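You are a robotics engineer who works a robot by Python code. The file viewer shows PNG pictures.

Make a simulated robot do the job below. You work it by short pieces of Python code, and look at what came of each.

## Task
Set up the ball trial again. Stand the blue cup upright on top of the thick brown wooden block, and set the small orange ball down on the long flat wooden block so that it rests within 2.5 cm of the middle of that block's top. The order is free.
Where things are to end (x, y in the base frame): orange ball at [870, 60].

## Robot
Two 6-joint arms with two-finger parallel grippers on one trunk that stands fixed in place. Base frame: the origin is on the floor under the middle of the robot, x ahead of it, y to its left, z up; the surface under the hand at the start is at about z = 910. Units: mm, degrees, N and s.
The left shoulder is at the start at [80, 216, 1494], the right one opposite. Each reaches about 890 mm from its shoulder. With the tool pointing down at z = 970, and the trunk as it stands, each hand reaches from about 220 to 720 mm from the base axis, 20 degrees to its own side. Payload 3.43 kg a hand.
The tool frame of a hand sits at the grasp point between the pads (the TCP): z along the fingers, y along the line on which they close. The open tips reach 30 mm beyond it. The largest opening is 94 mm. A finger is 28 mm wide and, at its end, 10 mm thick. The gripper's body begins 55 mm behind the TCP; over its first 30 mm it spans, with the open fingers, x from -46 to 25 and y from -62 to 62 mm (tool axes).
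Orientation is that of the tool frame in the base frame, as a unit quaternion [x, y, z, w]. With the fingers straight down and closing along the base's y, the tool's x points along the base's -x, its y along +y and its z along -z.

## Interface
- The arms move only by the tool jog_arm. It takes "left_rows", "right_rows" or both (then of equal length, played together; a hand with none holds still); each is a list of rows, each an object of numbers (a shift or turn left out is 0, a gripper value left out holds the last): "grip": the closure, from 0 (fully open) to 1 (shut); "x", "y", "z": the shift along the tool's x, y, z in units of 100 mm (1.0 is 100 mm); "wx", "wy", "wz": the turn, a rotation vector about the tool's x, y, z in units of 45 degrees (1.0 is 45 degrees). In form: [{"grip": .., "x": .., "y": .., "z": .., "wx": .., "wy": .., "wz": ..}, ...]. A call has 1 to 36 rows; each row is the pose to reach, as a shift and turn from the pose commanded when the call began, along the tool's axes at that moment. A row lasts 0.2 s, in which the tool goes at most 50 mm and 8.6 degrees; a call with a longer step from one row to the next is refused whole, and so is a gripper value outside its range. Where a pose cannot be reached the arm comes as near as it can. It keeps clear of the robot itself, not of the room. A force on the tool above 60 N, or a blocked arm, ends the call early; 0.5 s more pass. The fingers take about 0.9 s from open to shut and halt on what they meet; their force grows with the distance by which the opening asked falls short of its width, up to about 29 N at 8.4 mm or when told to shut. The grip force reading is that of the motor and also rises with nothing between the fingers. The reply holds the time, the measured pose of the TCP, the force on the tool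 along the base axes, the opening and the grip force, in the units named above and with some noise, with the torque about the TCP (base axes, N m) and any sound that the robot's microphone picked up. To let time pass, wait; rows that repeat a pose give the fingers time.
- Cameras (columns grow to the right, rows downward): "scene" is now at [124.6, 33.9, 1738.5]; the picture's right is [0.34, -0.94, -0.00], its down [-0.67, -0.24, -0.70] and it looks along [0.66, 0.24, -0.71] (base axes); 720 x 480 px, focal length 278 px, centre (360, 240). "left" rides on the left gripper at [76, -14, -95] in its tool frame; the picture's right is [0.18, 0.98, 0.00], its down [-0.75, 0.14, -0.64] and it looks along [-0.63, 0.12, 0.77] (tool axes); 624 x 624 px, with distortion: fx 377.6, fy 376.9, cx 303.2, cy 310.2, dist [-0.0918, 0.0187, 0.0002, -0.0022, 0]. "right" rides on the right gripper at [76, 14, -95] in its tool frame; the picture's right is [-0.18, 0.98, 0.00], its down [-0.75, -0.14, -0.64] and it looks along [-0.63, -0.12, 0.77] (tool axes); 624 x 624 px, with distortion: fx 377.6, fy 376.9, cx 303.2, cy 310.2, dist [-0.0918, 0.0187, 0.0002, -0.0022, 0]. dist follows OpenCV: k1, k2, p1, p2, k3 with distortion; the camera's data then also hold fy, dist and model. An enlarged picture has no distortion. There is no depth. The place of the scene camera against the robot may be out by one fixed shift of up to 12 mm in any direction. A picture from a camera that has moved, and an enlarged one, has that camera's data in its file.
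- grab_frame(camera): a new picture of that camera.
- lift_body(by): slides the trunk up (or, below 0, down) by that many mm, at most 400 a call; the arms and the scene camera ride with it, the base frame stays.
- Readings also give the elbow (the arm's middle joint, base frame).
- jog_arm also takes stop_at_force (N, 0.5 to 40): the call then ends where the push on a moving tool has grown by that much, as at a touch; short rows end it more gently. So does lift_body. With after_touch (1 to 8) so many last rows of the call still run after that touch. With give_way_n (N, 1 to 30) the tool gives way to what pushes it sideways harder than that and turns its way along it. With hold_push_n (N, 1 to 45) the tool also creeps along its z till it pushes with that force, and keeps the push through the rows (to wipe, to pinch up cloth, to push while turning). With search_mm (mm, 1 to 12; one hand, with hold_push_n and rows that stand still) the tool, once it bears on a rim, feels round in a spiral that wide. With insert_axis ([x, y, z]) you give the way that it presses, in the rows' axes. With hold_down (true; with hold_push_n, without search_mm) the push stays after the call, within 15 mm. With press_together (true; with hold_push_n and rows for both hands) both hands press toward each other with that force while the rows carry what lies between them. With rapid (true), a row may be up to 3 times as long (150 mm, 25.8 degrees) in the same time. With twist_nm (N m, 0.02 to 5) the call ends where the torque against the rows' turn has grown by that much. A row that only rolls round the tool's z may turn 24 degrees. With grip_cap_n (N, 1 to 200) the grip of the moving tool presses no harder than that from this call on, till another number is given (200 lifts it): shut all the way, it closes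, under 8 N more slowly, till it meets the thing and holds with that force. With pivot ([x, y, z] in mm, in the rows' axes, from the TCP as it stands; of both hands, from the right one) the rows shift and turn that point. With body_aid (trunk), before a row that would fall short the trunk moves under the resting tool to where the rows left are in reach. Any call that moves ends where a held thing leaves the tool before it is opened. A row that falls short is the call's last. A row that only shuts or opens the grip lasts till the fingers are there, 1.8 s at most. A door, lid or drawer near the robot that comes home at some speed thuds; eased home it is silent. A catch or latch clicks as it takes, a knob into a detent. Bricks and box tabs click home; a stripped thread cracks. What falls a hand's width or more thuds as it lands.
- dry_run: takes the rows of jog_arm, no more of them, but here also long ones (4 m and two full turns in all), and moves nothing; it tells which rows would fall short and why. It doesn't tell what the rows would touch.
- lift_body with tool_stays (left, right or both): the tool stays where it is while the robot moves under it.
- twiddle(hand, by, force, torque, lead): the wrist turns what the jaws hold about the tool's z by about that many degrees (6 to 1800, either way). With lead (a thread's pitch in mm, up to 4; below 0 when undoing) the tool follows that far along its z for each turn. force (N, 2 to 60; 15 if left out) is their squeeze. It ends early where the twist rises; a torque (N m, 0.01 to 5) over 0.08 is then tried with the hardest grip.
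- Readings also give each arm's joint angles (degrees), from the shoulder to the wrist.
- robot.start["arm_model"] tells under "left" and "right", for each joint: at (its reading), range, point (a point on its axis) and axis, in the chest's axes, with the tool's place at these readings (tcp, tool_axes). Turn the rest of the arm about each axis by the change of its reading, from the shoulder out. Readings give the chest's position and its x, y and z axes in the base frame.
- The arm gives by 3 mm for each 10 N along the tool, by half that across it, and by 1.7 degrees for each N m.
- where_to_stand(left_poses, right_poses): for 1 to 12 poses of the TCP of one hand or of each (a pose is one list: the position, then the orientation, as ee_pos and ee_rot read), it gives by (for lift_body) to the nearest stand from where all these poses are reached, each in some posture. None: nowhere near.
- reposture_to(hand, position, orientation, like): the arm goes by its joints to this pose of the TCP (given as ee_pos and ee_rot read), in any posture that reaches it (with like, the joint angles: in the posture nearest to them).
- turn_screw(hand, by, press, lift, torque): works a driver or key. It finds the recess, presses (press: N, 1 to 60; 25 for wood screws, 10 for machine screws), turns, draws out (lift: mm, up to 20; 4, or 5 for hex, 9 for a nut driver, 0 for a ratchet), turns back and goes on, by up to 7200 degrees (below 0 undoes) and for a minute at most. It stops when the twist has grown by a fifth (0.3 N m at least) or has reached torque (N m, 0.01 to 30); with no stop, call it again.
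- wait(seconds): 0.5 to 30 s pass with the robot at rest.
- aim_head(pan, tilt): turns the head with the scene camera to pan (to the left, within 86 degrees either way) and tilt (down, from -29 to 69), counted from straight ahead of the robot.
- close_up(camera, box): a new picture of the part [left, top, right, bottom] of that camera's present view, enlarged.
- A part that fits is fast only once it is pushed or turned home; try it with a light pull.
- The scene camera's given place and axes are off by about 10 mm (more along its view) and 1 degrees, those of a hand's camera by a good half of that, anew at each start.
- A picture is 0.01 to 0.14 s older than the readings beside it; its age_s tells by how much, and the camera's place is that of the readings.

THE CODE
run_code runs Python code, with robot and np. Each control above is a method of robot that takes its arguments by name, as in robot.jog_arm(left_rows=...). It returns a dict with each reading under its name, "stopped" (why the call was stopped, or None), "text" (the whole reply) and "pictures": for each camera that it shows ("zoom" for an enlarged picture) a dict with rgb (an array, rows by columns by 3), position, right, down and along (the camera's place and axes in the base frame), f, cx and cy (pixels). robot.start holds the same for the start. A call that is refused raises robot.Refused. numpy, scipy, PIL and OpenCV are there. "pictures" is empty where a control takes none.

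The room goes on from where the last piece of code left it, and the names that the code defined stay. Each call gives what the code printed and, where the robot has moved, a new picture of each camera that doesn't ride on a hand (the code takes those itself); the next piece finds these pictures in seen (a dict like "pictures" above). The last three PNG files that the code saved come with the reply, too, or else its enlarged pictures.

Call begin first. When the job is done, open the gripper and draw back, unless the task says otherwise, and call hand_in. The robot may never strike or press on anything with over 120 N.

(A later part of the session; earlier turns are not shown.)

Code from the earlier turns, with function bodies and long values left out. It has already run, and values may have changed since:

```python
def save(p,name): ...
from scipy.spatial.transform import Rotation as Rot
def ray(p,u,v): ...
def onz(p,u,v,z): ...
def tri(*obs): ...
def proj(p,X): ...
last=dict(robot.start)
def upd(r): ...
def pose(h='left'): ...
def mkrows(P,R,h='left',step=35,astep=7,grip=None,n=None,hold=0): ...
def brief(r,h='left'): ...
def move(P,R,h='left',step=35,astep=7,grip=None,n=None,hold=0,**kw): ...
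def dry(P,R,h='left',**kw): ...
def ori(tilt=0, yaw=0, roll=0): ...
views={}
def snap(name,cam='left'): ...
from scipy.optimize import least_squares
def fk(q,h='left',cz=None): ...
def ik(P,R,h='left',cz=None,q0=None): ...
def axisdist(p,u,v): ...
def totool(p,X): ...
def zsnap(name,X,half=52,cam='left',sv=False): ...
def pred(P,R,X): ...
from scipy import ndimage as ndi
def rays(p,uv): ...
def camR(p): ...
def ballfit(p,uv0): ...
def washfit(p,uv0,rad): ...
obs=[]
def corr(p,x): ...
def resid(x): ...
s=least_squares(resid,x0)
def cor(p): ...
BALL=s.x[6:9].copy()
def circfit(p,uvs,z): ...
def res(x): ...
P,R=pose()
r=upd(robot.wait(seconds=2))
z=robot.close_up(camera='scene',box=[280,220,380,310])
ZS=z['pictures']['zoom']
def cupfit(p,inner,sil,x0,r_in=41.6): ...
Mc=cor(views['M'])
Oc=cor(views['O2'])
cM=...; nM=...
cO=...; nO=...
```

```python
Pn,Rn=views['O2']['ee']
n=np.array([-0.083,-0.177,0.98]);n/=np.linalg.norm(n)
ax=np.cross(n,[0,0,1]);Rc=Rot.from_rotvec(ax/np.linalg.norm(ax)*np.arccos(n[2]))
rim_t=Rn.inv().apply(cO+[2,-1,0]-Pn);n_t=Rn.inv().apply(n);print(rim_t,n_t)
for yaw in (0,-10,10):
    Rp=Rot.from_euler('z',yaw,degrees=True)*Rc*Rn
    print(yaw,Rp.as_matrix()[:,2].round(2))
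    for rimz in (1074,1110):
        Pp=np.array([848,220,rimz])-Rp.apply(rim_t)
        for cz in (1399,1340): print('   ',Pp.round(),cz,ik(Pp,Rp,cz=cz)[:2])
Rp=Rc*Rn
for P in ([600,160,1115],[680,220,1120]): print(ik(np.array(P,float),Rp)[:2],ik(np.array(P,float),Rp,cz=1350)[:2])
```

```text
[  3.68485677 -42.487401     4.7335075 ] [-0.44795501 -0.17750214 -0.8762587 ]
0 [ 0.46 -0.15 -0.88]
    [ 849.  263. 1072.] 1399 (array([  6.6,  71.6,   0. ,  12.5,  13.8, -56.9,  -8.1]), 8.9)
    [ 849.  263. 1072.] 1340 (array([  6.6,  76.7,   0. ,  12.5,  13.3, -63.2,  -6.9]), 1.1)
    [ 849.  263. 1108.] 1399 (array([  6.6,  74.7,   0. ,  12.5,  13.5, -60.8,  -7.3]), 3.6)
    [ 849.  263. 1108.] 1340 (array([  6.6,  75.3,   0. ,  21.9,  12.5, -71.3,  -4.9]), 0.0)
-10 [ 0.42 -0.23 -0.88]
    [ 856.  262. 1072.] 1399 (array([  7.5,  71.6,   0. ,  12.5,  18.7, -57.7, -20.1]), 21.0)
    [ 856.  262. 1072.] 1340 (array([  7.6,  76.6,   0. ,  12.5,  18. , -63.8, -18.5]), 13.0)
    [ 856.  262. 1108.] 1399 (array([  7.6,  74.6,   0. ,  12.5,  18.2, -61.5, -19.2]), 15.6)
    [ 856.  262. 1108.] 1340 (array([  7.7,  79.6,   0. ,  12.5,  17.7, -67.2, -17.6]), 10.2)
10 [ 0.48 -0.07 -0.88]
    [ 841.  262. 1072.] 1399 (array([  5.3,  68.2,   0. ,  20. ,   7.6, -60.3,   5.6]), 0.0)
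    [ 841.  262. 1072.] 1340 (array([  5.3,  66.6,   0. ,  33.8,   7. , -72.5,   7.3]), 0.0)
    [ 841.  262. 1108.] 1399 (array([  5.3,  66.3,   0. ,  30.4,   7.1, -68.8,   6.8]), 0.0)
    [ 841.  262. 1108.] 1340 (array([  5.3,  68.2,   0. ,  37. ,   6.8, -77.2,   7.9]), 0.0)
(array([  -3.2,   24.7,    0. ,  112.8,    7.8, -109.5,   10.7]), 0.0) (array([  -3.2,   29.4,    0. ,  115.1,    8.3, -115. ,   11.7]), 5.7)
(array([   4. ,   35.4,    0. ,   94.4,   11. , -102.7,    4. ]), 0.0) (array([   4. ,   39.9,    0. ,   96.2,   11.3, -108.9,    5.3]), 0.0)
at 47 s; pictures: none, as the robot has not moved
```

```python
def cuppose(rim,yaw):
    R=Rot.from_euler('z',yaw,degrees=True)*Rc*Rn
    return np.array(rim,float)-R.apply(rim_t),R
for a in [([590,110,1110],5),([700,215,1115],20),([848,220,1110],20),([848,220,1070],20)]:
    print(a,cuppose(*a)[0].round(),ik(*cuppose(*a))[:2])
r=move(*cuppose([590,110,1110],5),step=15,astep=3)
r=move(*cuppose([700,215,1115],20),step=20,astep=3,hold=2)
snap('P')
z=robot.close_up(camera='scene',box=[250,160,370,280]);ZS=z['pictures']['zoom'];save(ZS,'z.png')
```

```text
([590, 110, 1110], 5) [ 587.  153. 1108.] (array([  -5.5,   22.3,    0. ,  115.4,    4.1, -109.2,   15.9]), 0.0)
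([700, 215, 1115], 20) [ 686.  256. 1113.] (array([   4.2,   34.9,    0. ,   93.8,    1.4, -100. ,   19.4]), 0.0)
([848, 220, 1110], 20) [ 834.  261. 1108.] (array([  3.7,  62.2,   0. ,  38.9,   1.2, -72.4,  19.2]), 0.0)
([848, 220, 1070], 20) [ 834.  261. 1068.] (array([  3.7,  61.9,   0. ,  32.4,   1.2, -65.5,  19.1]), 0.0)
stop None | pos [586.0, 153.8, 1107.9] rot [-0.067, 0.966, -0.076, 0.238] F [0.2, -0.4, -0.4] T [0.01, 0.0, 0.02] w 13.8 gf 29.6 | q [-5.5, 22.2, 0.0, 115.8, 4.1, -109.1, 15.9] elbow [250.0, 199.8, 1078.1]
   > left joints allow a turn about the tool's z of: [180.0, -150.0]
stop None | pos [685.8, 255.7, 1111.3] rot [-0.193, 0.949, -0.046, 0.247] F [0.0, -1.4, -0.4] T [0.04, 0.0, -0.01] w 13.8 gf 28.6 | q [4.3, 34.6, 0.0, 94.2, 1.6, -99.7, 19.5] elbow [314.3, 235.2, 1122.0]
   > left joints allow a turn about the tool's z of: [190.0, -150.0]
at 51 s; pictures: scene, P.png, z.png
```

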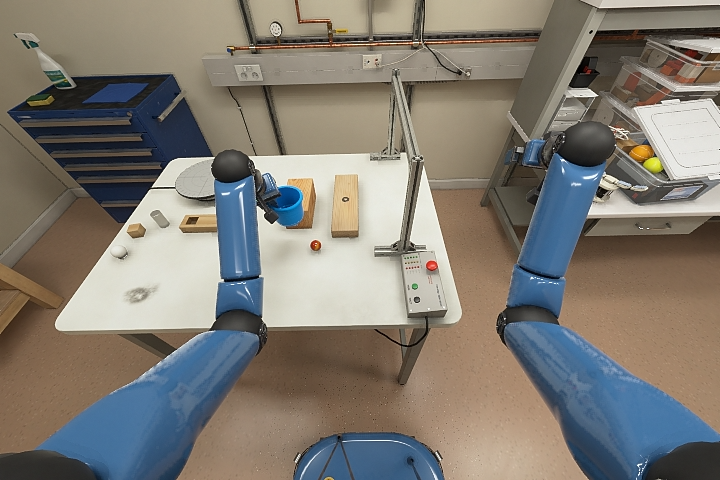

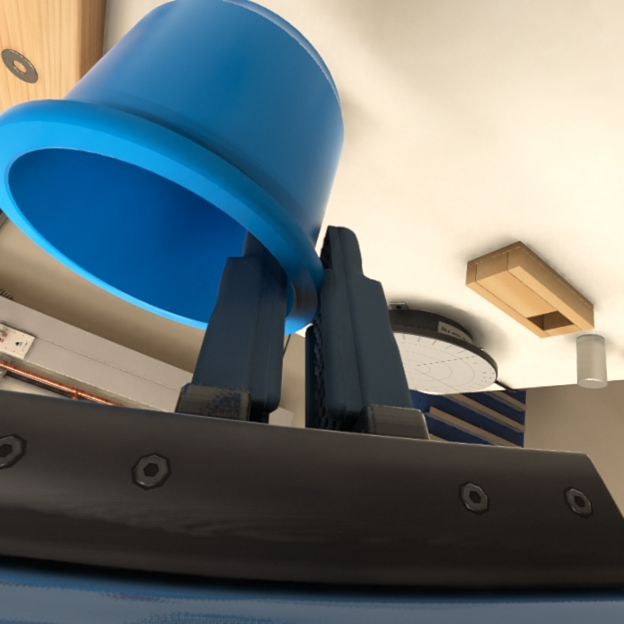

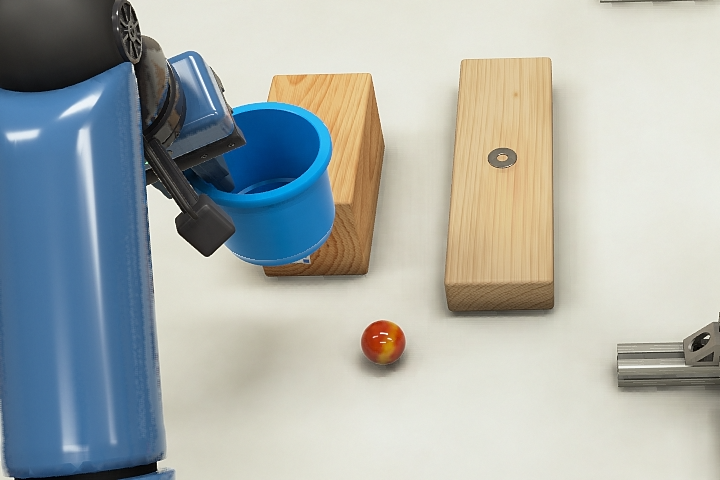

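```python
r=move(*cuppose([848,220,1112],20),step=20,astep=3)
r=move(*cuppose([848,220,1094],20),step=8,astep=3,hold=3)
snap('Q')
z=robot.close_up(camera='scene',box=[260,140,350,230]);ZS=z['pictures']['zoom'];save(ZS,'z.png')
Qc=cor(views['Q'])
for X in [(768,177,1000),(768,264,1000),(850,264,1000),(931,263,1000)]: print(proj(Qc,X).round())
```

```text
stop None | pos [834.6, 260.5, 1108.5] rot [-0.193, 0.949, -0.041, 0.246] F [1.0, -0.3, 0.2] T [0.02, 0.02, -0.05] w 13.8 gf 28.5 | q [3.6, 62.2, 0.0, 39.4, 0.8, -72.7, 19.3] elbow [415.1, 236.4, 1262.5]
   > left joints allow a turn about the tool's z of: [190.0, -150.0]
stop None | pos [834.1, 259.9, 1094.5] rot [-0.194, 0.95, -0.044, 0.241] F [0.8, -0.8, -0.7] T [0.0, -0.02, 0.01] w 13.8 gf 29.2 | q [3.7, 62.2, 0.0, 36.8, 1.3, -70.7, 19.3] elbow [415.1, 236.4, 1262.5]
   > left joints allow a turn about the tool's z of: [190.0, -150.0]
[ 216. -385.]
[495. -28.]
[338. 138.]
[264. 216.]
at 54 s; pictures: scene, Q.png, z.png
```

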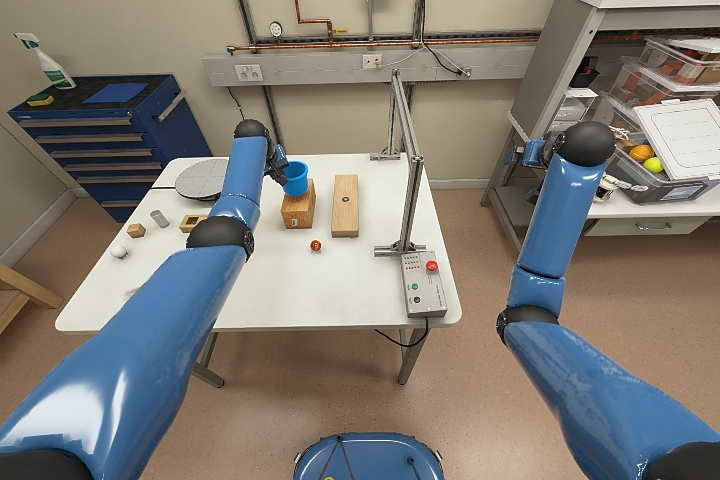

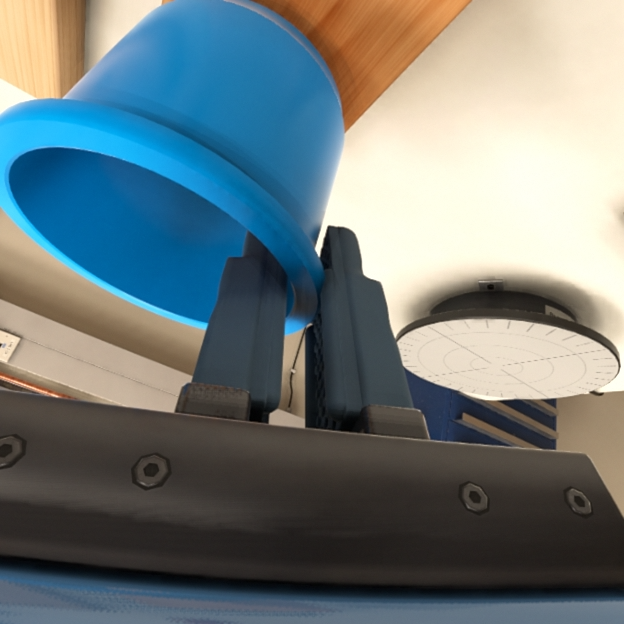

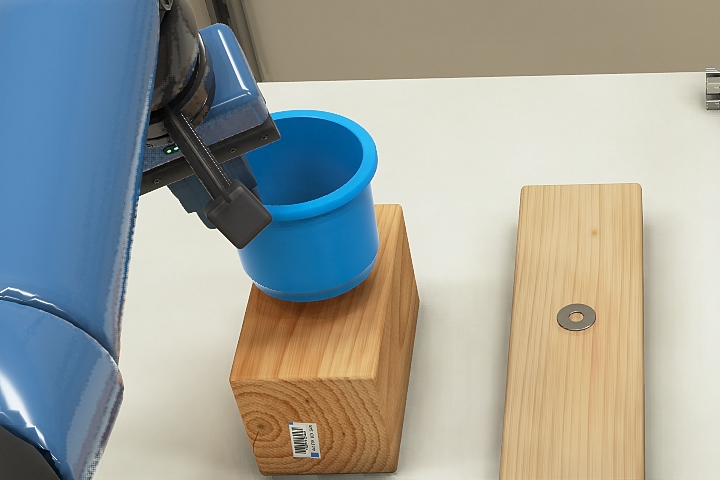

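```python
r=move(*cuppose([848,219,1064],20),step=2,astep=3,stop_at_force=3)
r=upd(robot.wait(seconds=0.6));brief(r)
snap('R')
z=robot.close_up(camera='scene',box=[260,140,350,230]);ZS=z['pictures']['zoom'];save(ZS,'z.png')
```

```text
stop stopped in row 14 (left hand): the force on the tool changed by as much as was asked; the commanded pose now lies on the row's line, as far along as the tool got | pos [834.1, 260.1, 1074.7] rot [-0.194, 0.949, -0.047, 0.244] F [-0.1, -0.2, 0.9] T [-0.12, -0.04, -0.03] w 13.8 gf 29.0 | q [3.8, 61.4, 0.0, 34.7, 1.6, -67.3, 19.1] elbow [413.7, 238.6, 1257.2]
   > left joints allow a turn about the tool's z of: [190.0, -150.0]
   > stopped in row 14 (left hand): the force on the tool changed by as much as was asked; the commanded pose now lies on the row's line, as far along as the tool got
stop None | pos [832.0, 260.2, 1074.2] rot [-0.194, 0.949, -0.047, 0.244] F [-0.6, -0.6, 0.9] T [-0.13, -0.02, -0.02] w 13.8 gf 29.0 | q [3.9, 61.5, 0.0, 34.5, 1.6, -67.2, 19.0] elbow [417.1, 239.3, 1258.8]
at 58 s; pictures: scene, R.png, z.png
```

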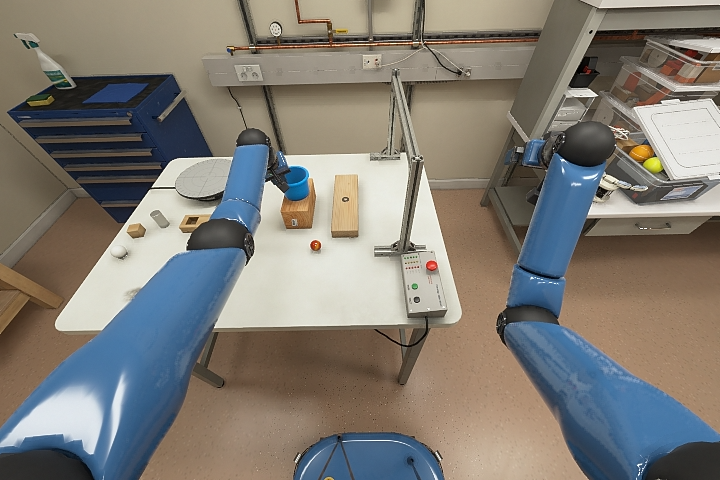

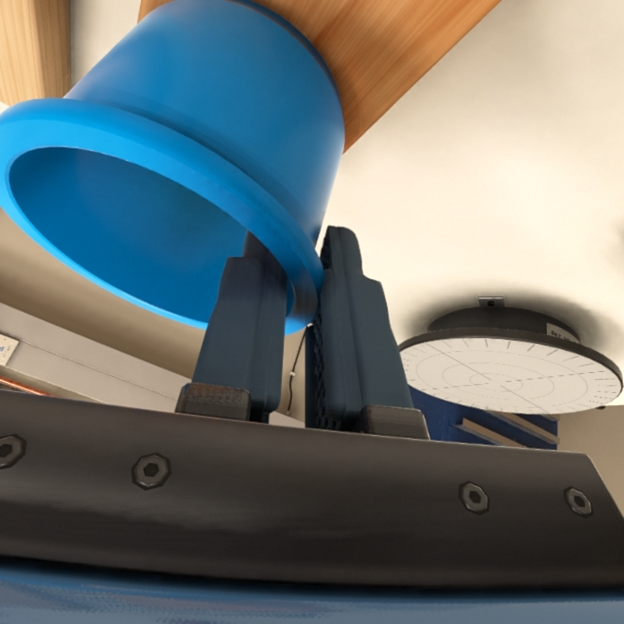

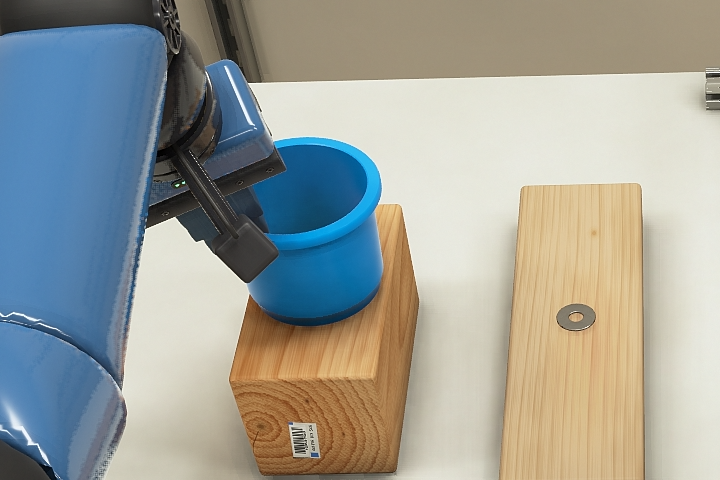

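```python
r=upd(robot.jog_arm(left_rows=[{'grip':g} for g in (0.92,0.86,0.82,0.78,0.72,0.65,0.58,0.58,0.58)]));brief(r)
snap('S')
P,R=pose()
r=move(P+R.apply([0,0,-25])+[0,0,5],R,step=5,stop_at_force=3)
if not r['stopped']:
    P,R=pose();r=move(P+R.apply([0,0,-35])+[0,0,25],R,step=12,hold=2)
snap('T')
z=robot.close_up(camera='scene',box=[260,140,350,230]);ZS=z['pictures']['zoom'];save(ZS,'z.png')
```

```text
stop None | pos [832.1, 260.2, 1074.3] rot [-0.193, 0.949, -0.044, 0.244] F [-0.5, 0.5, -0.4] T [0.0, 0.02, 0.01] w 40.1 gf 0.0 | q [3.8, 61.6, 0.0, 34.4, 1.4, -67.2, 19.0] elbow [414.9, 239.7, 1258.1]
   > left joints allow a turn about the tool's z of: [190.0, -150.0]
stop None | pos [819.4, 261.8, 1100.6] rot [-0.193, 0.949, -0.044, 0.244] F [-0.1, 0.1, -0.2] T [-0.01, 0.0, 0.04] w 40.1 gf 0.1 | q [3.9, 57.9, 0.0, 46.5, 1.4, -75.7, 19.1] elbow [405.9, 237.1, 1237.2]
   > left joints allow a turn about the tool's z of: [190.0, -150.0]
stop None | pos [805.1, 259.0, 1155.3] rot [-0.193, 0.949, -0.044, 0.244] F [1.6, 0.0, 0.0] T [-0.01, -0.01, 0.02] w 40.1 gf 0.2 | q [3.8, 57.3, 0.0, 58.1, 1.3, -86.7, 19.4] elbow [405.7, 236.3, 1233.0]
   > left joints allow a turn about the tool's z of: [190.0, -150.0]
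at 64 s; pictures: scene, S.png, T.png, z.png
```

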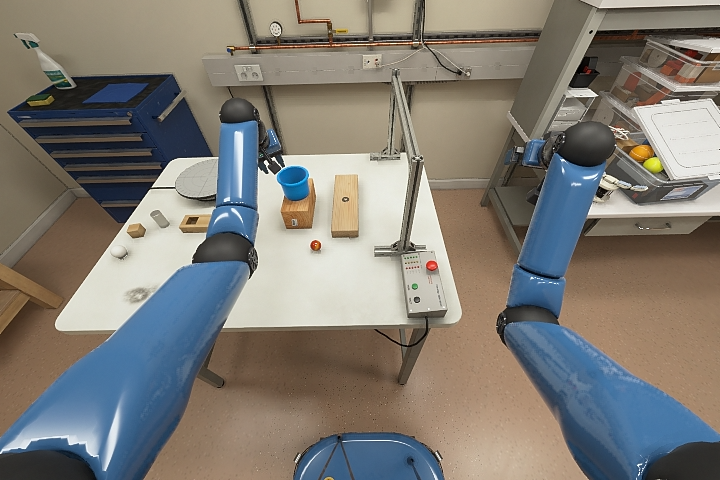

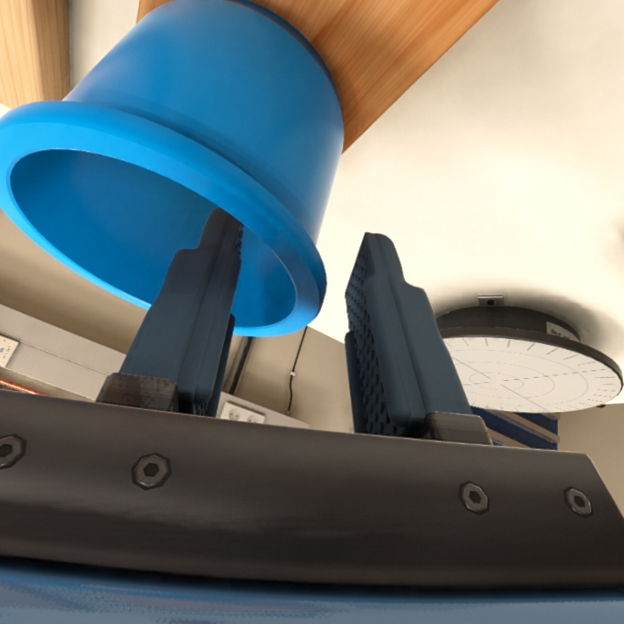

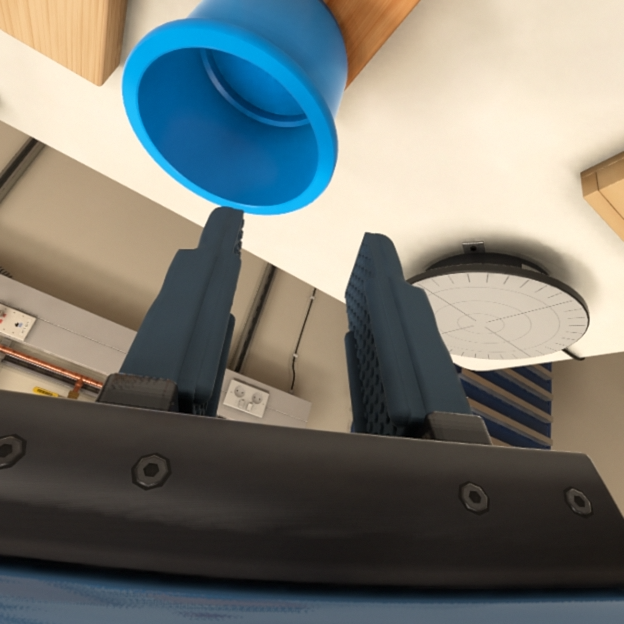

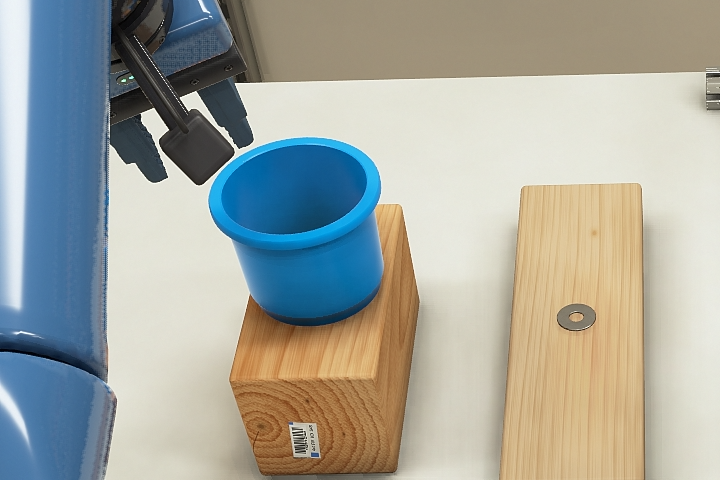

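```python
RB=ori(40,-10)
r=move([690,200,1150],ori(33,0),step=25,astep=5)
r=move([640,160,1040],RB,step=25,astep=5,grip=0.3)
r=move([630,160,990],RB,step=15,astep=5,hold=3)
p=snap('U');Uc=cor(p)
uv=proj(Uc,BALL);print(uv)
z=zsnap('Ub',BALL,half=70,sv=True)
```

```text
stop None | pos [689.7, 199.1, 1150.0] rot [-0.003, 0.958, 0.001, 0.286] F [-0.1, -0.4, -0.2] T [-0.01, -0.01, -0.01] w 40.1 gf 0.1 | q [-2.0, 36.1, 0.0, 98.1, -1.3, -100.9, 1.7] elbow [323.8, 205.1, 1126.6]
   > left joints allow a turn about the tool's z of: [170.0, -170.0]
stop None | pos [639.3, 159.8, 1040.3] rot [0.083, 0.936, -0.032, 0.339] F [0.2, -0.3, -0.3] T [-0.01, 0.0, 0.02] w 65.8 gf 0.0 | q [-4.2, 17.0, 0.0, 104.8, 4.0, -82.0, -5.1] elbow [221.7, 205.0, 1063.5]
   > left joints allow a turn about the tool's z of: [160.0, -170.0]
stop None | pos [628.8, 160.4, 990.9] rot [0.085, 0.935, -0.028, 0.343] F [0.5, 0.1, -0.7] T [0.05, -0.02, -0.02] w 65.8 gf 0.0 | q [-4.4, 12.6, 0.0, 101.4, 3.6, -74.0, -5.7] elbow [194.4, 206.9, 1052.5]
   > left joints allow a turn about the tool's z of: [160.0, -170.0]
[299.50305166 197.65217688]
at 68 s; pictures: scene, U.png, Ub.png
```

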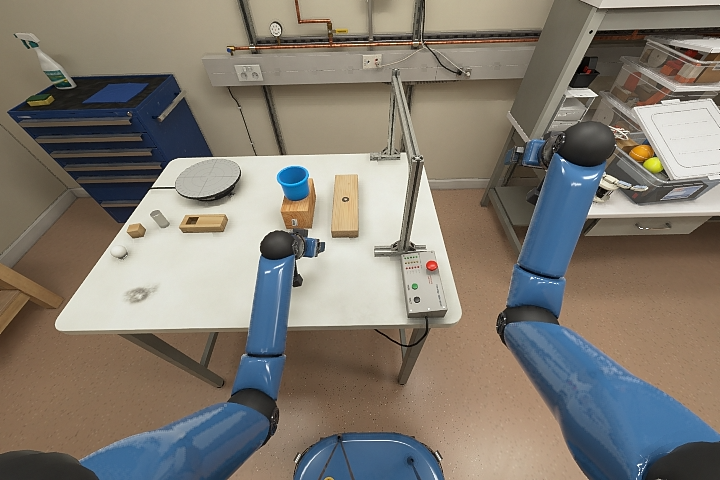

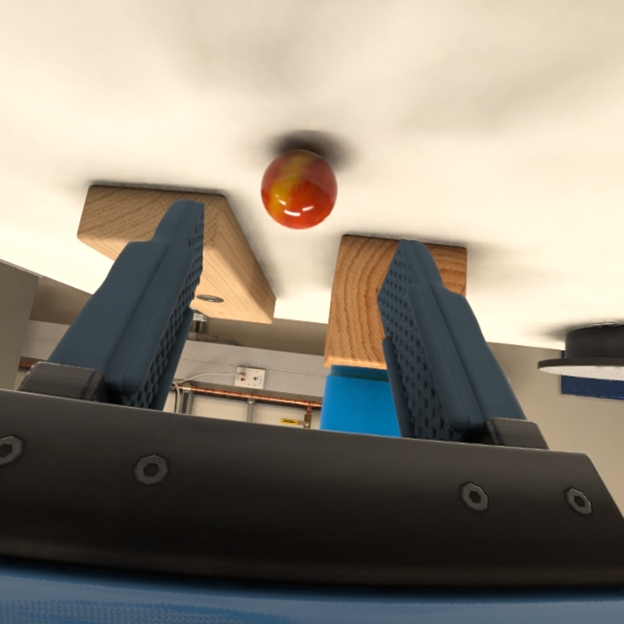

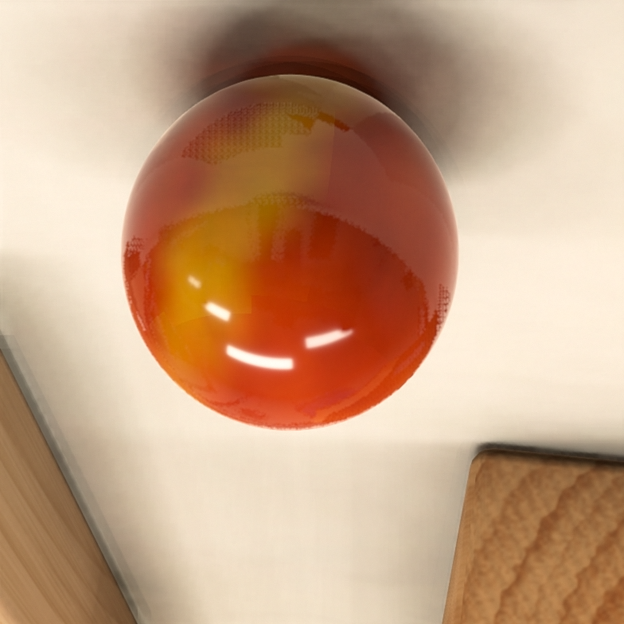

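```python
def conefit(p,uvs):
    d=rays(p,uvs)
    s=least_squares(lambda x:(np.arccos(np.clip(d@(np.r_[x[:2],1]/np.linalg.norm(np.r_[x[:2],1])),-1,1))-x[2])*p['f'],np.r_[d.mean(0)[:2]/d.mean(0)[2],.1])
    a=np.r_[s.x[:2],1];return a/np.linalg.norm(a),s.x[2],s.fun.round(1)
def balledge(p,c0,r0,angs=range(0,360,6),w=14):
    im=np.asarray(p['rgb']).astype(float);g=ndi.gaussian_filter(im[...,2]/(im[...,0]+10),1.0);pts=[]
    for a in angs:
        rr=np.arange(r0-w,r0+w,.25);u=c0[0]+rr*np.cos(np.radians(a));v=c0[1]+rr*np.sin(np.radians(a))
        pr=ndi.map_coordinates(g,[v,u],order=1,mode='nearest');gr=np.gradient(pr);k=gr.argmax()
        if gr[k]>.006: pts.append((u[k],v[k]))
    pts=np.array(pts)
    for it in range(3):
        a,ang,f=conefit(p,pts);pts=pts[np.abs(f)<max(1.2,2*np.median(np.abs(f)))]
    a,ang,f=conefit(p,pts);print('n',len(pts),'sd',f.std().round(2));return a,ang
a,ang=balledge(views['Ub'],(290,252),173);obs.append(('Ub',0,a,ang))
print(np.sin(ang)*np.linalg.norm(np.array([679,153,928])-Uc['position']))
a,e=washfit(views['U'],(210,298),20);print(e)
r=move([615,162,955],RB,step=15)
r=move([615,162,930],RB,step=1.5,stop_at_force=2.5)
r=upd(robot.wait(seconds=0.6));brief(r)
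```

```text
n 48 sd 0.37
17.994600922720192
((210.02162170410156, 298.3170471191406), (4.6553568840026855, 24.680599212646484), 98.1463851928711)
stop None | pos [616.6, 163.4, 954.7] rot [0.079, 0.937, -0.031, 0.339] F [-0.1, -0.1, -1.4] T [-0.02, 0.03, 0.0] w 65.8 gf 0.0 | q [-4.2, 9.4, 0.0, 99.2, 4.0, -69.0, -5.6] elbow [172.8, 207.8, 1043.7]
   > left joints allow a turn about the tool's z of: [160.0, -170.0]
stop stopped in row 11 (left hand): the force on the tool changed by as much as was asked; the commanded pose now lies on the row's line, as far along as the tool got | pos [615.8, 163.8, 941.8] rot [0.078, 0.937, -0.028, 0.34] F [0.1, 1.2, 0.7] T [0.04, 0.0, 0.02] w 65.8 gf 0.2 | q [-4.4, 8.8, 0.0, 97.5, 3.7, -66.6, -5.5] elbow [171.8, 205.5, 1044.0]
   > left joints allow a turn about the tool's z of: [160.0, -170.0]
   > stopped in row 11 (left hand): the force on the tool changed by as much as was asked; the commanded pose now lies on the row's line, as far along as the tool got
stop None | pos [615.7, 163.6, 941.8] rot [0.078, 0.937, -0.028, 0.34] F [-0.8, 0.3, 1.1] T [0.03, 0.0, 0.03] w 65.8 gf 0.0 | q [-4.4, 8.8, 0.0, 97.5, 3.7, -66.6, -5.5] elbow [171.8, 205.5, 1044.0]
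at 73 s; pictures: scene
```

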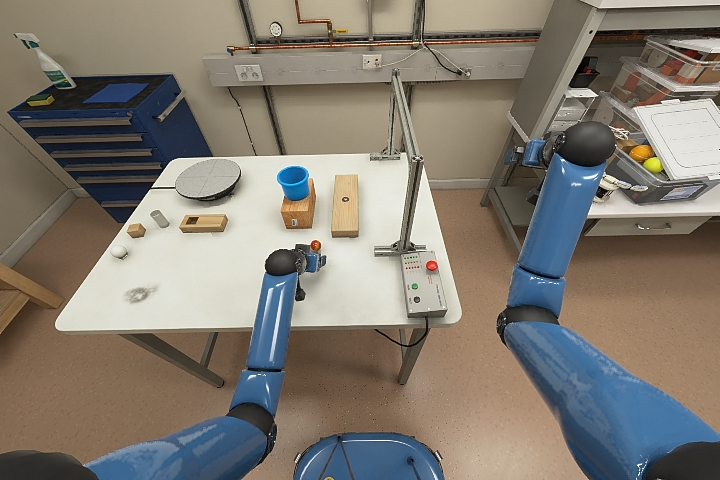

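```python
r=move([622,163,947],RB,step=4,hold=3)
p=snap('V');uv=proj(cor(p),[679,153,928.5]);print(uv)
z=zsnap('Vb',[679,153,930],half=70,sv=True)
print(proj(cor(z),[679,153,928.5]))
```

```text
stop None | pos [622.7, 163.1, 947.2] rot [0.082, 0.937, -0.03, 0.339] F [-0.1, 0.3, -0.2] T [-0.01, -0.01, -0.02] w 65.8 gf 0.0 | q [-4.2, 10.1, 0.0, 96.9, 4.1, -67.4, -6.2] elbow [177.7, 209.5, 1047.0]
   > left joints allow a turn about the tool's z of: [160.0, -170.0]
[285.27879502 287.50992951]
[291.4098901  288.72169488]
at 74 s; pictures: scene, V.png, Vb.png
```

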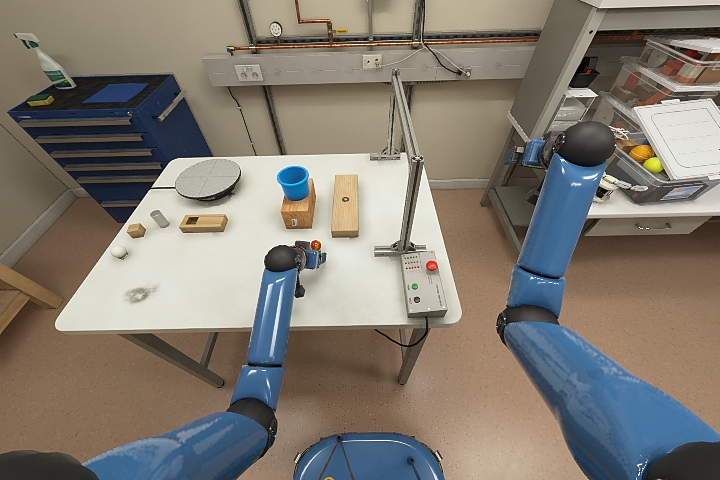

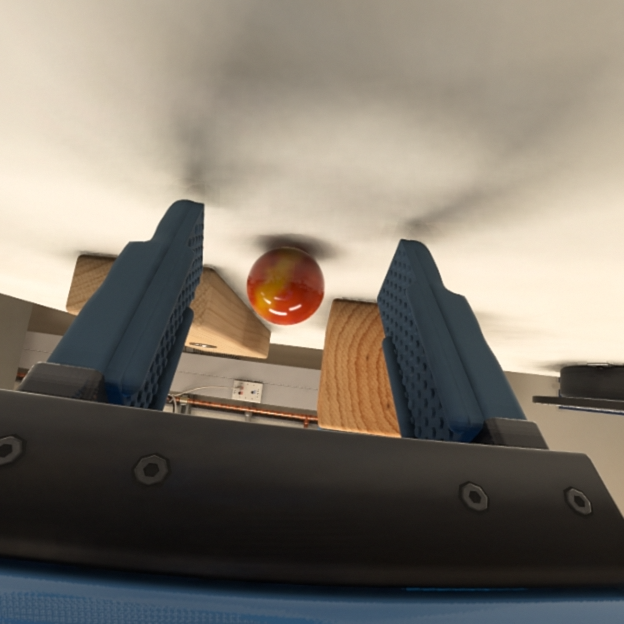

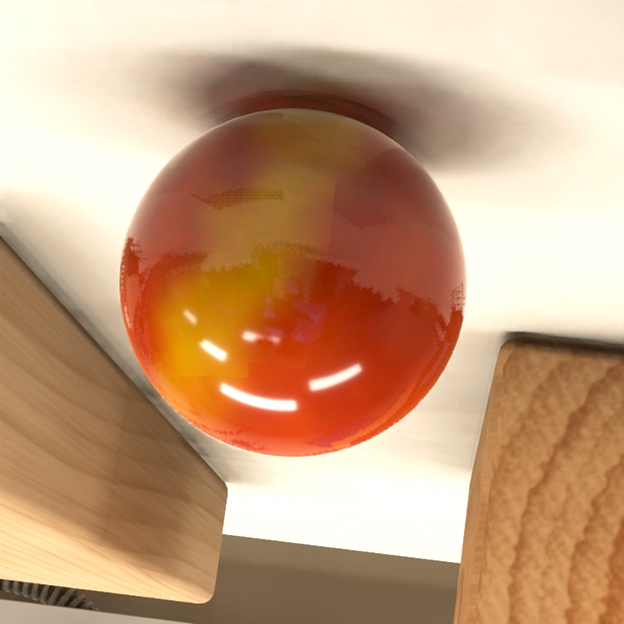

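```python
a,ang=balledge(views['Vb'],(293,283),173);obs.append(('Vb',0,a,ang))
# replace coarse ball fits by the enlarged ones
obs=[(nm,k,a,(None if (k==0 and len(nm)<3 and not nm.endswith('b')) else ang)) for nm,k,a,ang in obs]
for nm in 'DEFG':
    p=views[nm+'b'];a0=[o for o in obs if o[0]==nm and o[1]==0][0][2]
    c0=(p['cx']+p['f']*a0[0]/a0[2],p['cy']+p['f']*a0[1]/a0[2])
    try:
        a1,ang1,_=ballfit(p,c0);
        r0=ang1*p['f']/a1[2]**1.5
        a,ang=balledge(p,c0,r0,w=40);print(nm,a0.round(4),a.round(4),np.sin(ang)*np.linalg.norm(np.array([679,153,929])-cor(p)['position']))
        obs.append((nm+'b',0,a,ang))
    except Exception as e: print(nm,e)
obs.append(('U',1,rays(views['U'],[(210,298.3)])[0],None));obs.append(('V',1,rays(views['V'],[(204,346)])[0],None))
s=least_squares(resid,s.x,loss='soft_l1');CAL=s.x[:6]
print(s.x[:6].round(2));print(s.x[6:21].reshape(5,3).round(1),s.x[21]);print(s.fun.round(1))
print(np.sqrt(np.diag(np.linalg.inv(s.jac.T@s.jac))).round(2))
BALL=s.x[6:9].copy();WASH=s.x[9:12].copy();RBALL=s.x[21]
```

```text
n 45 sd 0.44
n 26 sd 0.61
D [-0.2598 -0.4518  0.8534] [-0.27   -0.4441  0.8543] 3.824706319405548
n 16 sd 0.81
E [-0.2277 -0.4564  0.8601] [-0.2386 -0.4482  0.8615] 3.8485408986344853
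n 24 sd 1.43
F [ 0.0284 -0.5925  0.8051] [ 0.024  -0.5948  0.8035] 3.6632246188827566
n 26 sd 1.22
G [ 0.3307 -0.2773  0.9021] [ 0.3414 -0.2708  0.9001] 3.8448402712736205
[ 1.7  -3.62 12.23 -0.26  0.13  0.04]
[[678.2 152.6 926.1]
 [869.5  59.8 944.6]
 [768.2 176.7 991.9]
 [768.1 263.7 993.5]
 [934.1 176.5 992.1]] 4.728864991247671
[  0.2  -0.3  -0.5   0.6   0.1   0.8  -0.4   0.3   0.    0.8   0.4   0.6
  -0.6  -0.3   0.2  -0.5  -1.1   1.8  -0.2   0.7  -0.6  -0.4   0.4   0.1
   0.3  -1.2   0.5  -0.9  -0.1   1.4   0.7  -0.1   0.5   0.6  -0.8  -0.3
  -1.   -0.3   0.2   1.1  -0.2  -1.4  -0.2   0.5  -0.1   0.2   0.4   0.7
  -0.6  -0.6  -0.1  -0.   -0.2  -0.    0.1   0.    0.4   0.2  -0.3   0.2
  -0.1  -0.1   0.9  -0.3 -26.9  -0.4   2.9 -28.3   3.2  -3.2   1.2   3.
  -1.3   1.1   1.1   0.5   1.8  -3.7  -3.6   1.2   0.1  -0.5  -1.5  -0.3
   0.4  -0.9   3.1  -0.5   0.3   0.1]
[1.16 1.94 2.12 0.23 0.19 0.19 0.86 0.73 1.45 0.99 0.89 1.67 1.39 0.96
 2.59 2.28 1.56 3.32 4.72 1.41 3.86 0.78]
at 74 s; pictures: none, as the robot has not moved
```

```python
obs=[o for o in obs if o[0] not in ('Db','Eb','Fb','Gb')]
x0=s.x.copy();x0[21]=17.5
s=least_squares(resid,x0,loss='soft_l1');CAL=s.x[:6]
print(s.x[:6].round(2));print(s.x[6:21].reshape(5,3).round(1),s.x[21]);print(s.fun.round(1))
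BALL=s.x[6:9].copy();WASH=s.x[9:12].copy();RBALL=s.x[21]
Vc=cor(views['V'])
for uv,y in [((204,204),-32.9),((201,275),-32.9),((400,240),32.9),((378,298),32.9)]:
    o,d=ray(Vc,*uv);o=totool(Vc,o);d=Vc['ee'][1].inv().apply(d);print(uv,(o+d*(y-o[1])/d[1]).round(1))
print(totool(Vc,BALL))
```

```text
[ 2.02 -2.22 11.1  -0.35  0.1   0.03]
[[679.1 152.9 926.9]
 [869.7  59.8 946.9]
 [768.2 176.7 994.5]
 [768.4 263.7 995.7]
 [933.6 176.4 995. ]] 17.65088766536161
[ 0.4 -0.3 -0.5  0.6  0.   0.5 -0.3 -0.2 -0.1  0.6  0.4  0.6  0.7 -0.9
  0.5 -0.7  0.2  0.7  0.1  0.3 -0.1 -0.2  0.3 -0.1 -0.6 -1.6  0.1 -1.1
 -0.2  1.3  0.6  0.   0.3  0.4 -0.6 -0.2 -1.  -0.6  0.2  1.1 -0.3 -1.3
 -0.2  0.4 -0.2  0.1  0.2  0.5 -0.4 -0.6 -0.  -0.1 -0.2 -0.1  0.1  0.1
  0.3  0.1 -0.1  0.1 -0.  -0.1  0.9 -0.4 -0.1 -0.3  1.7  0.1 -0.  -0.1
 -1.6 -0.   0.5 -0.6  2.8 -0.7  0.2  0.1]
(204, 204) [ 15.7 -32.9  28. ]
(201, 275) [-10.5 -32.9  25.5]
(400, 240) [14.8 32.9 27.8]
(378, 298) [-10.3  32.9  27.1]
[-31.08401877  -0.22479268  52.24359171]
at 74 s; pictures: none, as the robot has not moved
```

```python
bt=np.array([4.2,0,20.])
Pg=np.array([679.1,152.9,927.5])-RB.apply(bt);print(Pg)
r=move(Pg+[0,0,1],RB,step=6,hold=2,stop_at_force=4)
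p=snap('W');print(totool(p,BALL))
z=zsnap('Wb',BALL,half=80,sv=True);print(proj(cor(z),BALL))
```

```text
[669.6080629  154.57368461 945.52059682]
stop None | pos [668.3, 152.8, 947.1] rot [0.083, 0.935, -0.029, 0.342] F [0.4, 0.2, 0.2] T [0.0, -0.02, 0.04] w 65.8 gf 0.1 | q [-4.9, 17.1, 0.0, 86.9, 3.7, -63.9, -5.6] elbow [221.4, 203.6, 1063.7]
   > left joints allow a turn about the tool's z of: [160.0, -170.0]
[ 4.89271128  1.93781515 22.25626035]
[287.58351268 315.58929172]
at 77 s; pictures: scene, W.png, Wb.png
```

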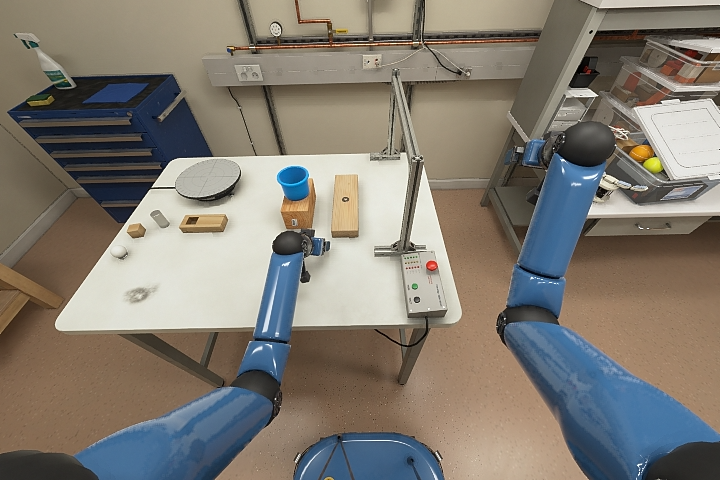

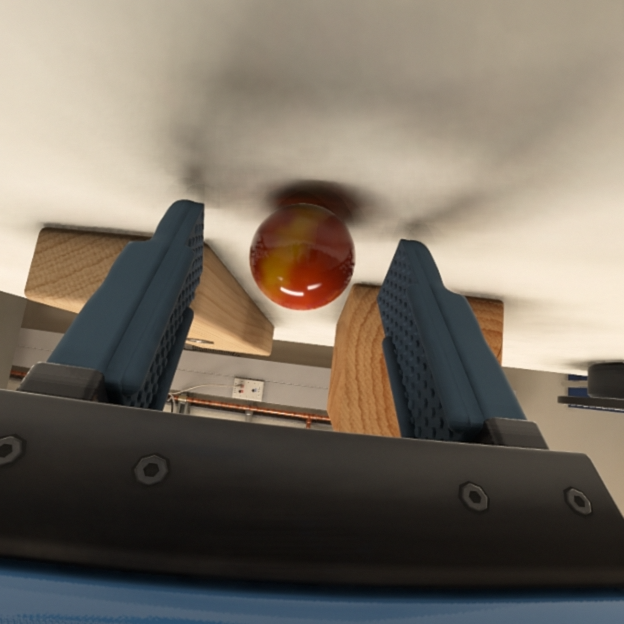

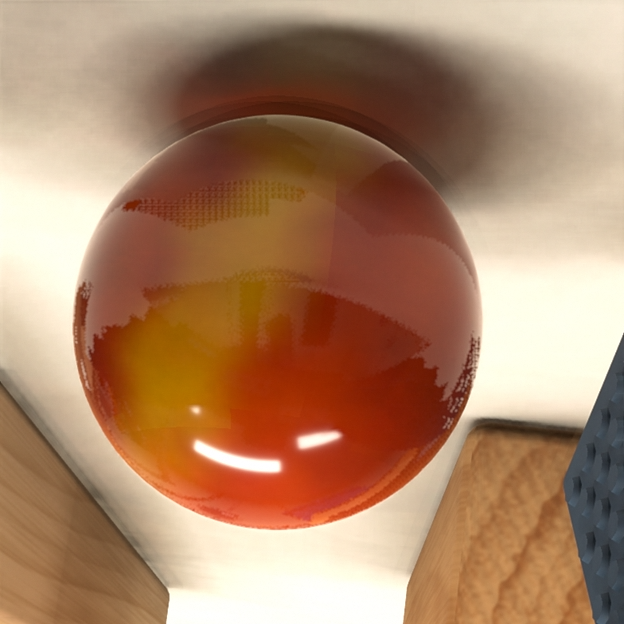

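```python
def ballpos(p,c0,r0,**k):
    a,ang=balledge(p,c0,r0,**k);q=cor(p);X=q['position']+camR(q)@a*RBALL/np.sin(ang);return X,totool(p,X)
X,t=ballpos(views['Wb'],(278,322),205);print(X.round(1),t.round(1))
P,R=pose()
r=move(P+[1,1.2,-1.5],R,hold=2)
r=upd(robot.jog_arm(left_rows=[{'grip':g} for g in (0.4,0.48,0.54,0.58,0.61,0.64,0.68,0.75,1,1,1)],grip_cap_n=14));brief(r)
p=snap('X')
P,R=pose()
r=move(P+[-3,0,30],R,step=6,hold=3)
p=snap('Y');z=zsnap('Yb',pose()[0]+pose()[1].apply(bt),half=80,sv=True)
```

```text
n 38 sd 0.38
[679.5 152.1 928. ] [ 3.8  1.2 21.8]
stop None | pos [669.2, 154.3, 945.2] rot [0.083, 0.935, -0.029, 0.342] F [-0.1, -1.0, -0.2] T [-0.05, -0.01, 0.0] w 65.8 gf 0.0 | q [-4.8, 17.3, 0.0, 86.3, 3.8, -63.5, -5.8] elbow [222.7, 204.1, 1063.1]
   > left joints allow a turn about the tool's z of: [160.0, -170.0]
stop None | pos [669.5, 154.1, 944.9] rot [0.083, 0.936, -0.029, 0.342] F [-0.8, 0.5, -0.3] T [0.03, 0.0, 0.03] w 34.2 gf 12.4 | q [-4.8, 17.4, 0.0, 86.2, 3.7, -63.6, -5.8] elbow [222.7, 204.1, 1063.1]
   > left joints allow a turn about the tool's z of: [160.0, -170.0]
stop None | pos [668.0, 154.7, 976.2] rot [0.083, 0.936, -0.029, 0.342] F [-0.4, -0.3, 0.0] T [0.04, 0.03, -0.01] w 34.2 gf 12.5 | q [-4.8, 17.8, 0.0, 91.2, 3.6, -69.1, -5.5] elbow [224.2, 202.4, 1066.4]
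   > left joints allow a turn about the tool's z of: [160.0, -170.0]
at 82 s; pictures: scene, X.png, Y.png, Yb.png
```

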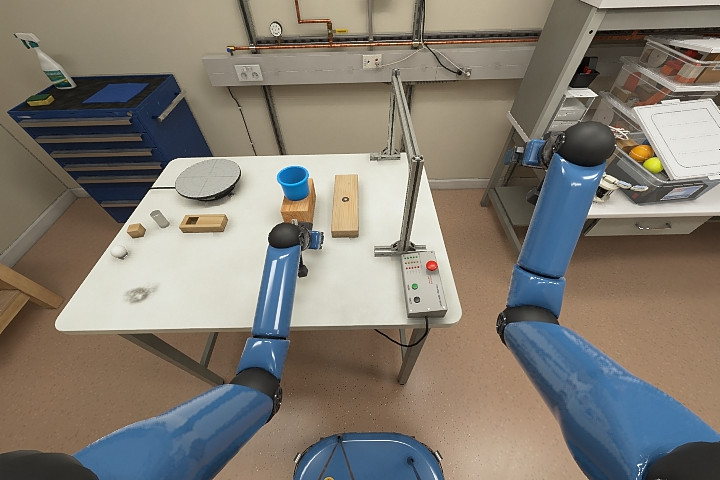

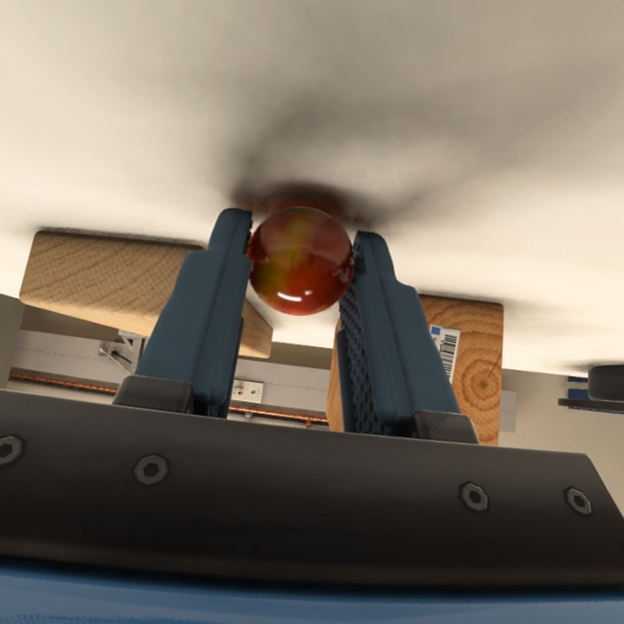

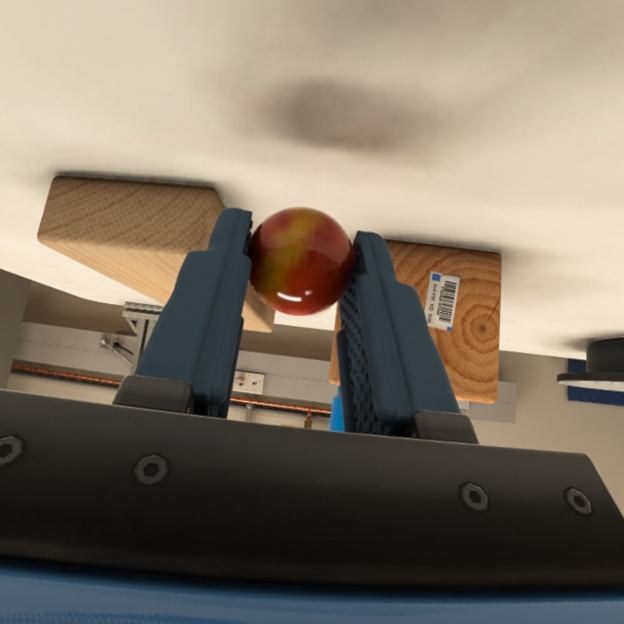

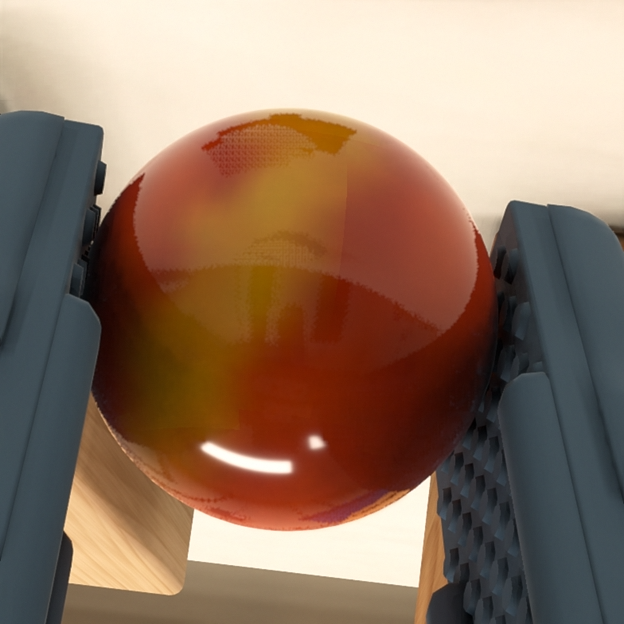

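```python
X,t=ballpos(views['Yb'],(291,319),209,angs=list(range(40,150,4))+list(range(215,335,4)));print(X.round(1),t.round(1))
bt=np.array([t[0],0,t[2]])
RP=ori(40,-11)
for cz in (1300,1270,1240,1210):
    print(cz)
    for b in ([740,85,1030],[870,60,1000],[870,60,963]): print('  ',b,ik(np.array(b,float)-RP.apply(bt),RP,cz=cz))
r=move([680,130,1030],RB,step=20)
r=move([735,85,1050],RP,step=20,hold=2)
```

```text
n 29 sd 0.94
[677.5 153.3 958.7] [ 3.9  0.2 19.6]
1300
   [740, 85, 1030] (array([-11.3,  38.9,   0. ,  88.4,  -0.2, -87.3,   0.2]), 0.0, array([[ 332.,  166., 1041.],
       [ 601.,  112., 1205.]]))
   [870, 60, 1000] (array([-11.2,  65. ,   0. ,  30.6,  -0.1, -55.6,   0.2]), 0.0, array([[ 418.,  149., 1181.],
       [ 731.,   87., 1175.]]))
   [870, 60, 963] (array([-11.2,  68.1,   0. ,  17.4,  -0.2, -45.5,   0.3]), 0.0, array([[ 424.,  148., 1199.],
       [ 731.,   87., 1138.]]))
1270
   [740, 85, 1030] (array([-11.3,  41.5,   0. ,  89.7,  -0.2, -91.2,   0.2]), 0.0, array([[ 343.,  163., 1023.],
       [ 601.,  112., 1205.]]))
   [870, 60, 1000] (array([-11.2,  65.3,   0. ,  35.3,  -0.1, -60.6,   0.2]), 0.0, array([[ 418.,  149., 1153.],
       [ 731.,   87., 1175.]]))
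   [870, 60, 963] (array([-11.2,  65.1,   0. ,  29.1,  -0.1, -54.2,   0.2]), 0.0, array([[ 418.,  149., 1151.],
       [ 731.,   87., 1138.]]))
1240
   [740, 85, 1030] (array([-11.3,  44.4,   0. ,  90.4,  -0.2, -94.8,   0.2]), 0.0, array([[ 355.,  161., 1007.],
       [ 601.,  112., 1205.]]))
   [870, 60, 1000] (array([-11.2,  66.5,   0. ,  38.2,  -0.1, -64.7,   0.2]), 0.0, array([[ 421.,  148., 1130.],
       [ 731.,   87., 1175.]]))
   [870, 60, 963] (array([-11.2,  65.1,   0. ,  34.4,  -0.1, -59.5,   0.2]), 0.0, array([[ 418.,  149., 1122.],
       [ 731.,   87., 1138.]]))
1210
   [740, 85, 1030] (array([-11.3,  47.4,   0. ,  90.7,  -0.2, -98.2,   0.2]), 0.0, array([[ 367.,  159.,  992.],
       [ 601.,  112., 1205.]]))
   [870, 60, 1000] (array([-11.2,  68.3,   0. ,  39.8,  -0.1, -68.2,   0.2]), 0.0, array([[ 424.,  148., 1111.],
       [ 731.,   87., 1175.]]))
   [870, 60, 963] (array([-11.2,  66.2,   0. ,  37.6,  -0.1, -63.8,   0.2]), 0.0, array([[ 420.,  149., 1098.],
       [ 731.,   87., 1138.]]))
stop None | pos [679.2, 129.0, 1029.4] rot [0.084, 0.936, -0.029, 0.341] F [-0.5, 0.0, -1.1] T [0.01, 0.02, 0.04] w 34.2 gf 12.3 | q [-7.7, 22.4, 0.0, 94.4, 1.5, -76.7, -2.3] elbow [250.1, 194.7, 1078.7]
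   > left joints allow a turn about the tool's z of: [170.0, -170.0]
stop None | pos [736.2, 86.6, 1051.2] rot [0.089, 0.935, -0.036, 0.341] F [-0.2, 0.8, -0.1] T [0.03, 0.02, -0.04] w 34.2 gf 11.9 | q [-11.1, 33.2, 0.0, 80.3, 0.3, -73.4, 0.2] elbow [301.6, 169.9, 1114.7]
   > left joints allow a turn about the tool's z of: [170.0, -170.0]
at 85 s; pictures: scene
```

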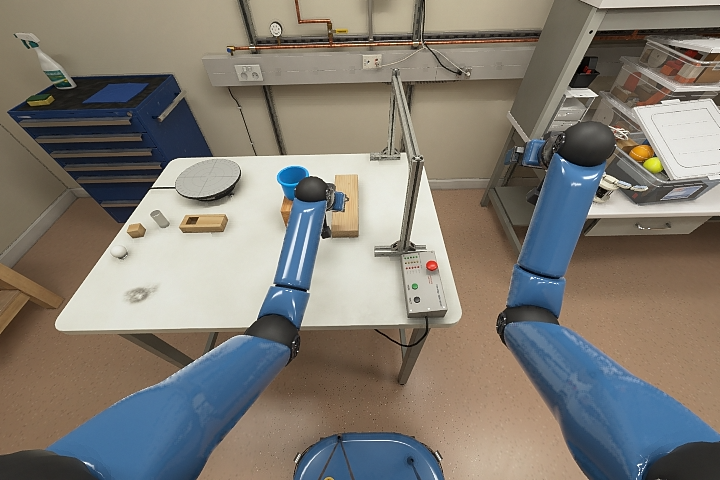

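```python
r=upd(robot.lift_body(by=-135,tool_stays='left'));brief(r);brief(r,'right');print(last['chest position'])
def ballpose(b): return np.array(b,float)-RP.apply(bt),RP
r=move(*ballpose([800,73,1020]),step=20,hold=2)
p=snap('AA');z=zsnap('AAw',WASH,half=52,sv=True);print(proj(cor(z),WASH))
```

```text
stop None | pos [736.6, 86.5, 1051.6] rot [0.089, 0.935, -0.036, 0.341] F [0.5, 0.3, -0.5] T [-0.02, -0.01, 0.0] w 34.2 gf 12.5 | q [-11.1, 43.1, 0.0, 88.9, 0.3, -91.9, 0.3] elbow [349.1, 162.7, 1024.1]
stop None | pos [671.4, -400.2, 1099.2] rot [0.132, 0.896, -0.064, 0.419] F [0.5, -0.5, -0.2] T [-0.03, 0.0, 0.02] w 93.8 gf 0.1 | q [17.5, 36.7, 0.0, 107.6, 0.4, -94.2, -0.6] elbow [316.3, -292.0, 996.2]
[0.1, -0.4, 1263.3]
stop None | pos [788.7, 74.9, 1036.1] rot [0.092, 0.935, -0.033, 0.341] F [-0.1, -0.6, -1.0] T [-0.03, -0.01, -0.01] w 34.2 gf 12.8 | q [-11.4, 49.9, 0.0, 71.7, -0.2, -81.6, 0.1] elbow [372.2, 155.6, 1059.2]
   > left joints allow a turn about the tool's z of: [170.0, -170.0]
[286.36609531 287.2137234 ]
at 89 s; pictures: scene, AA.png, AAw.png
```

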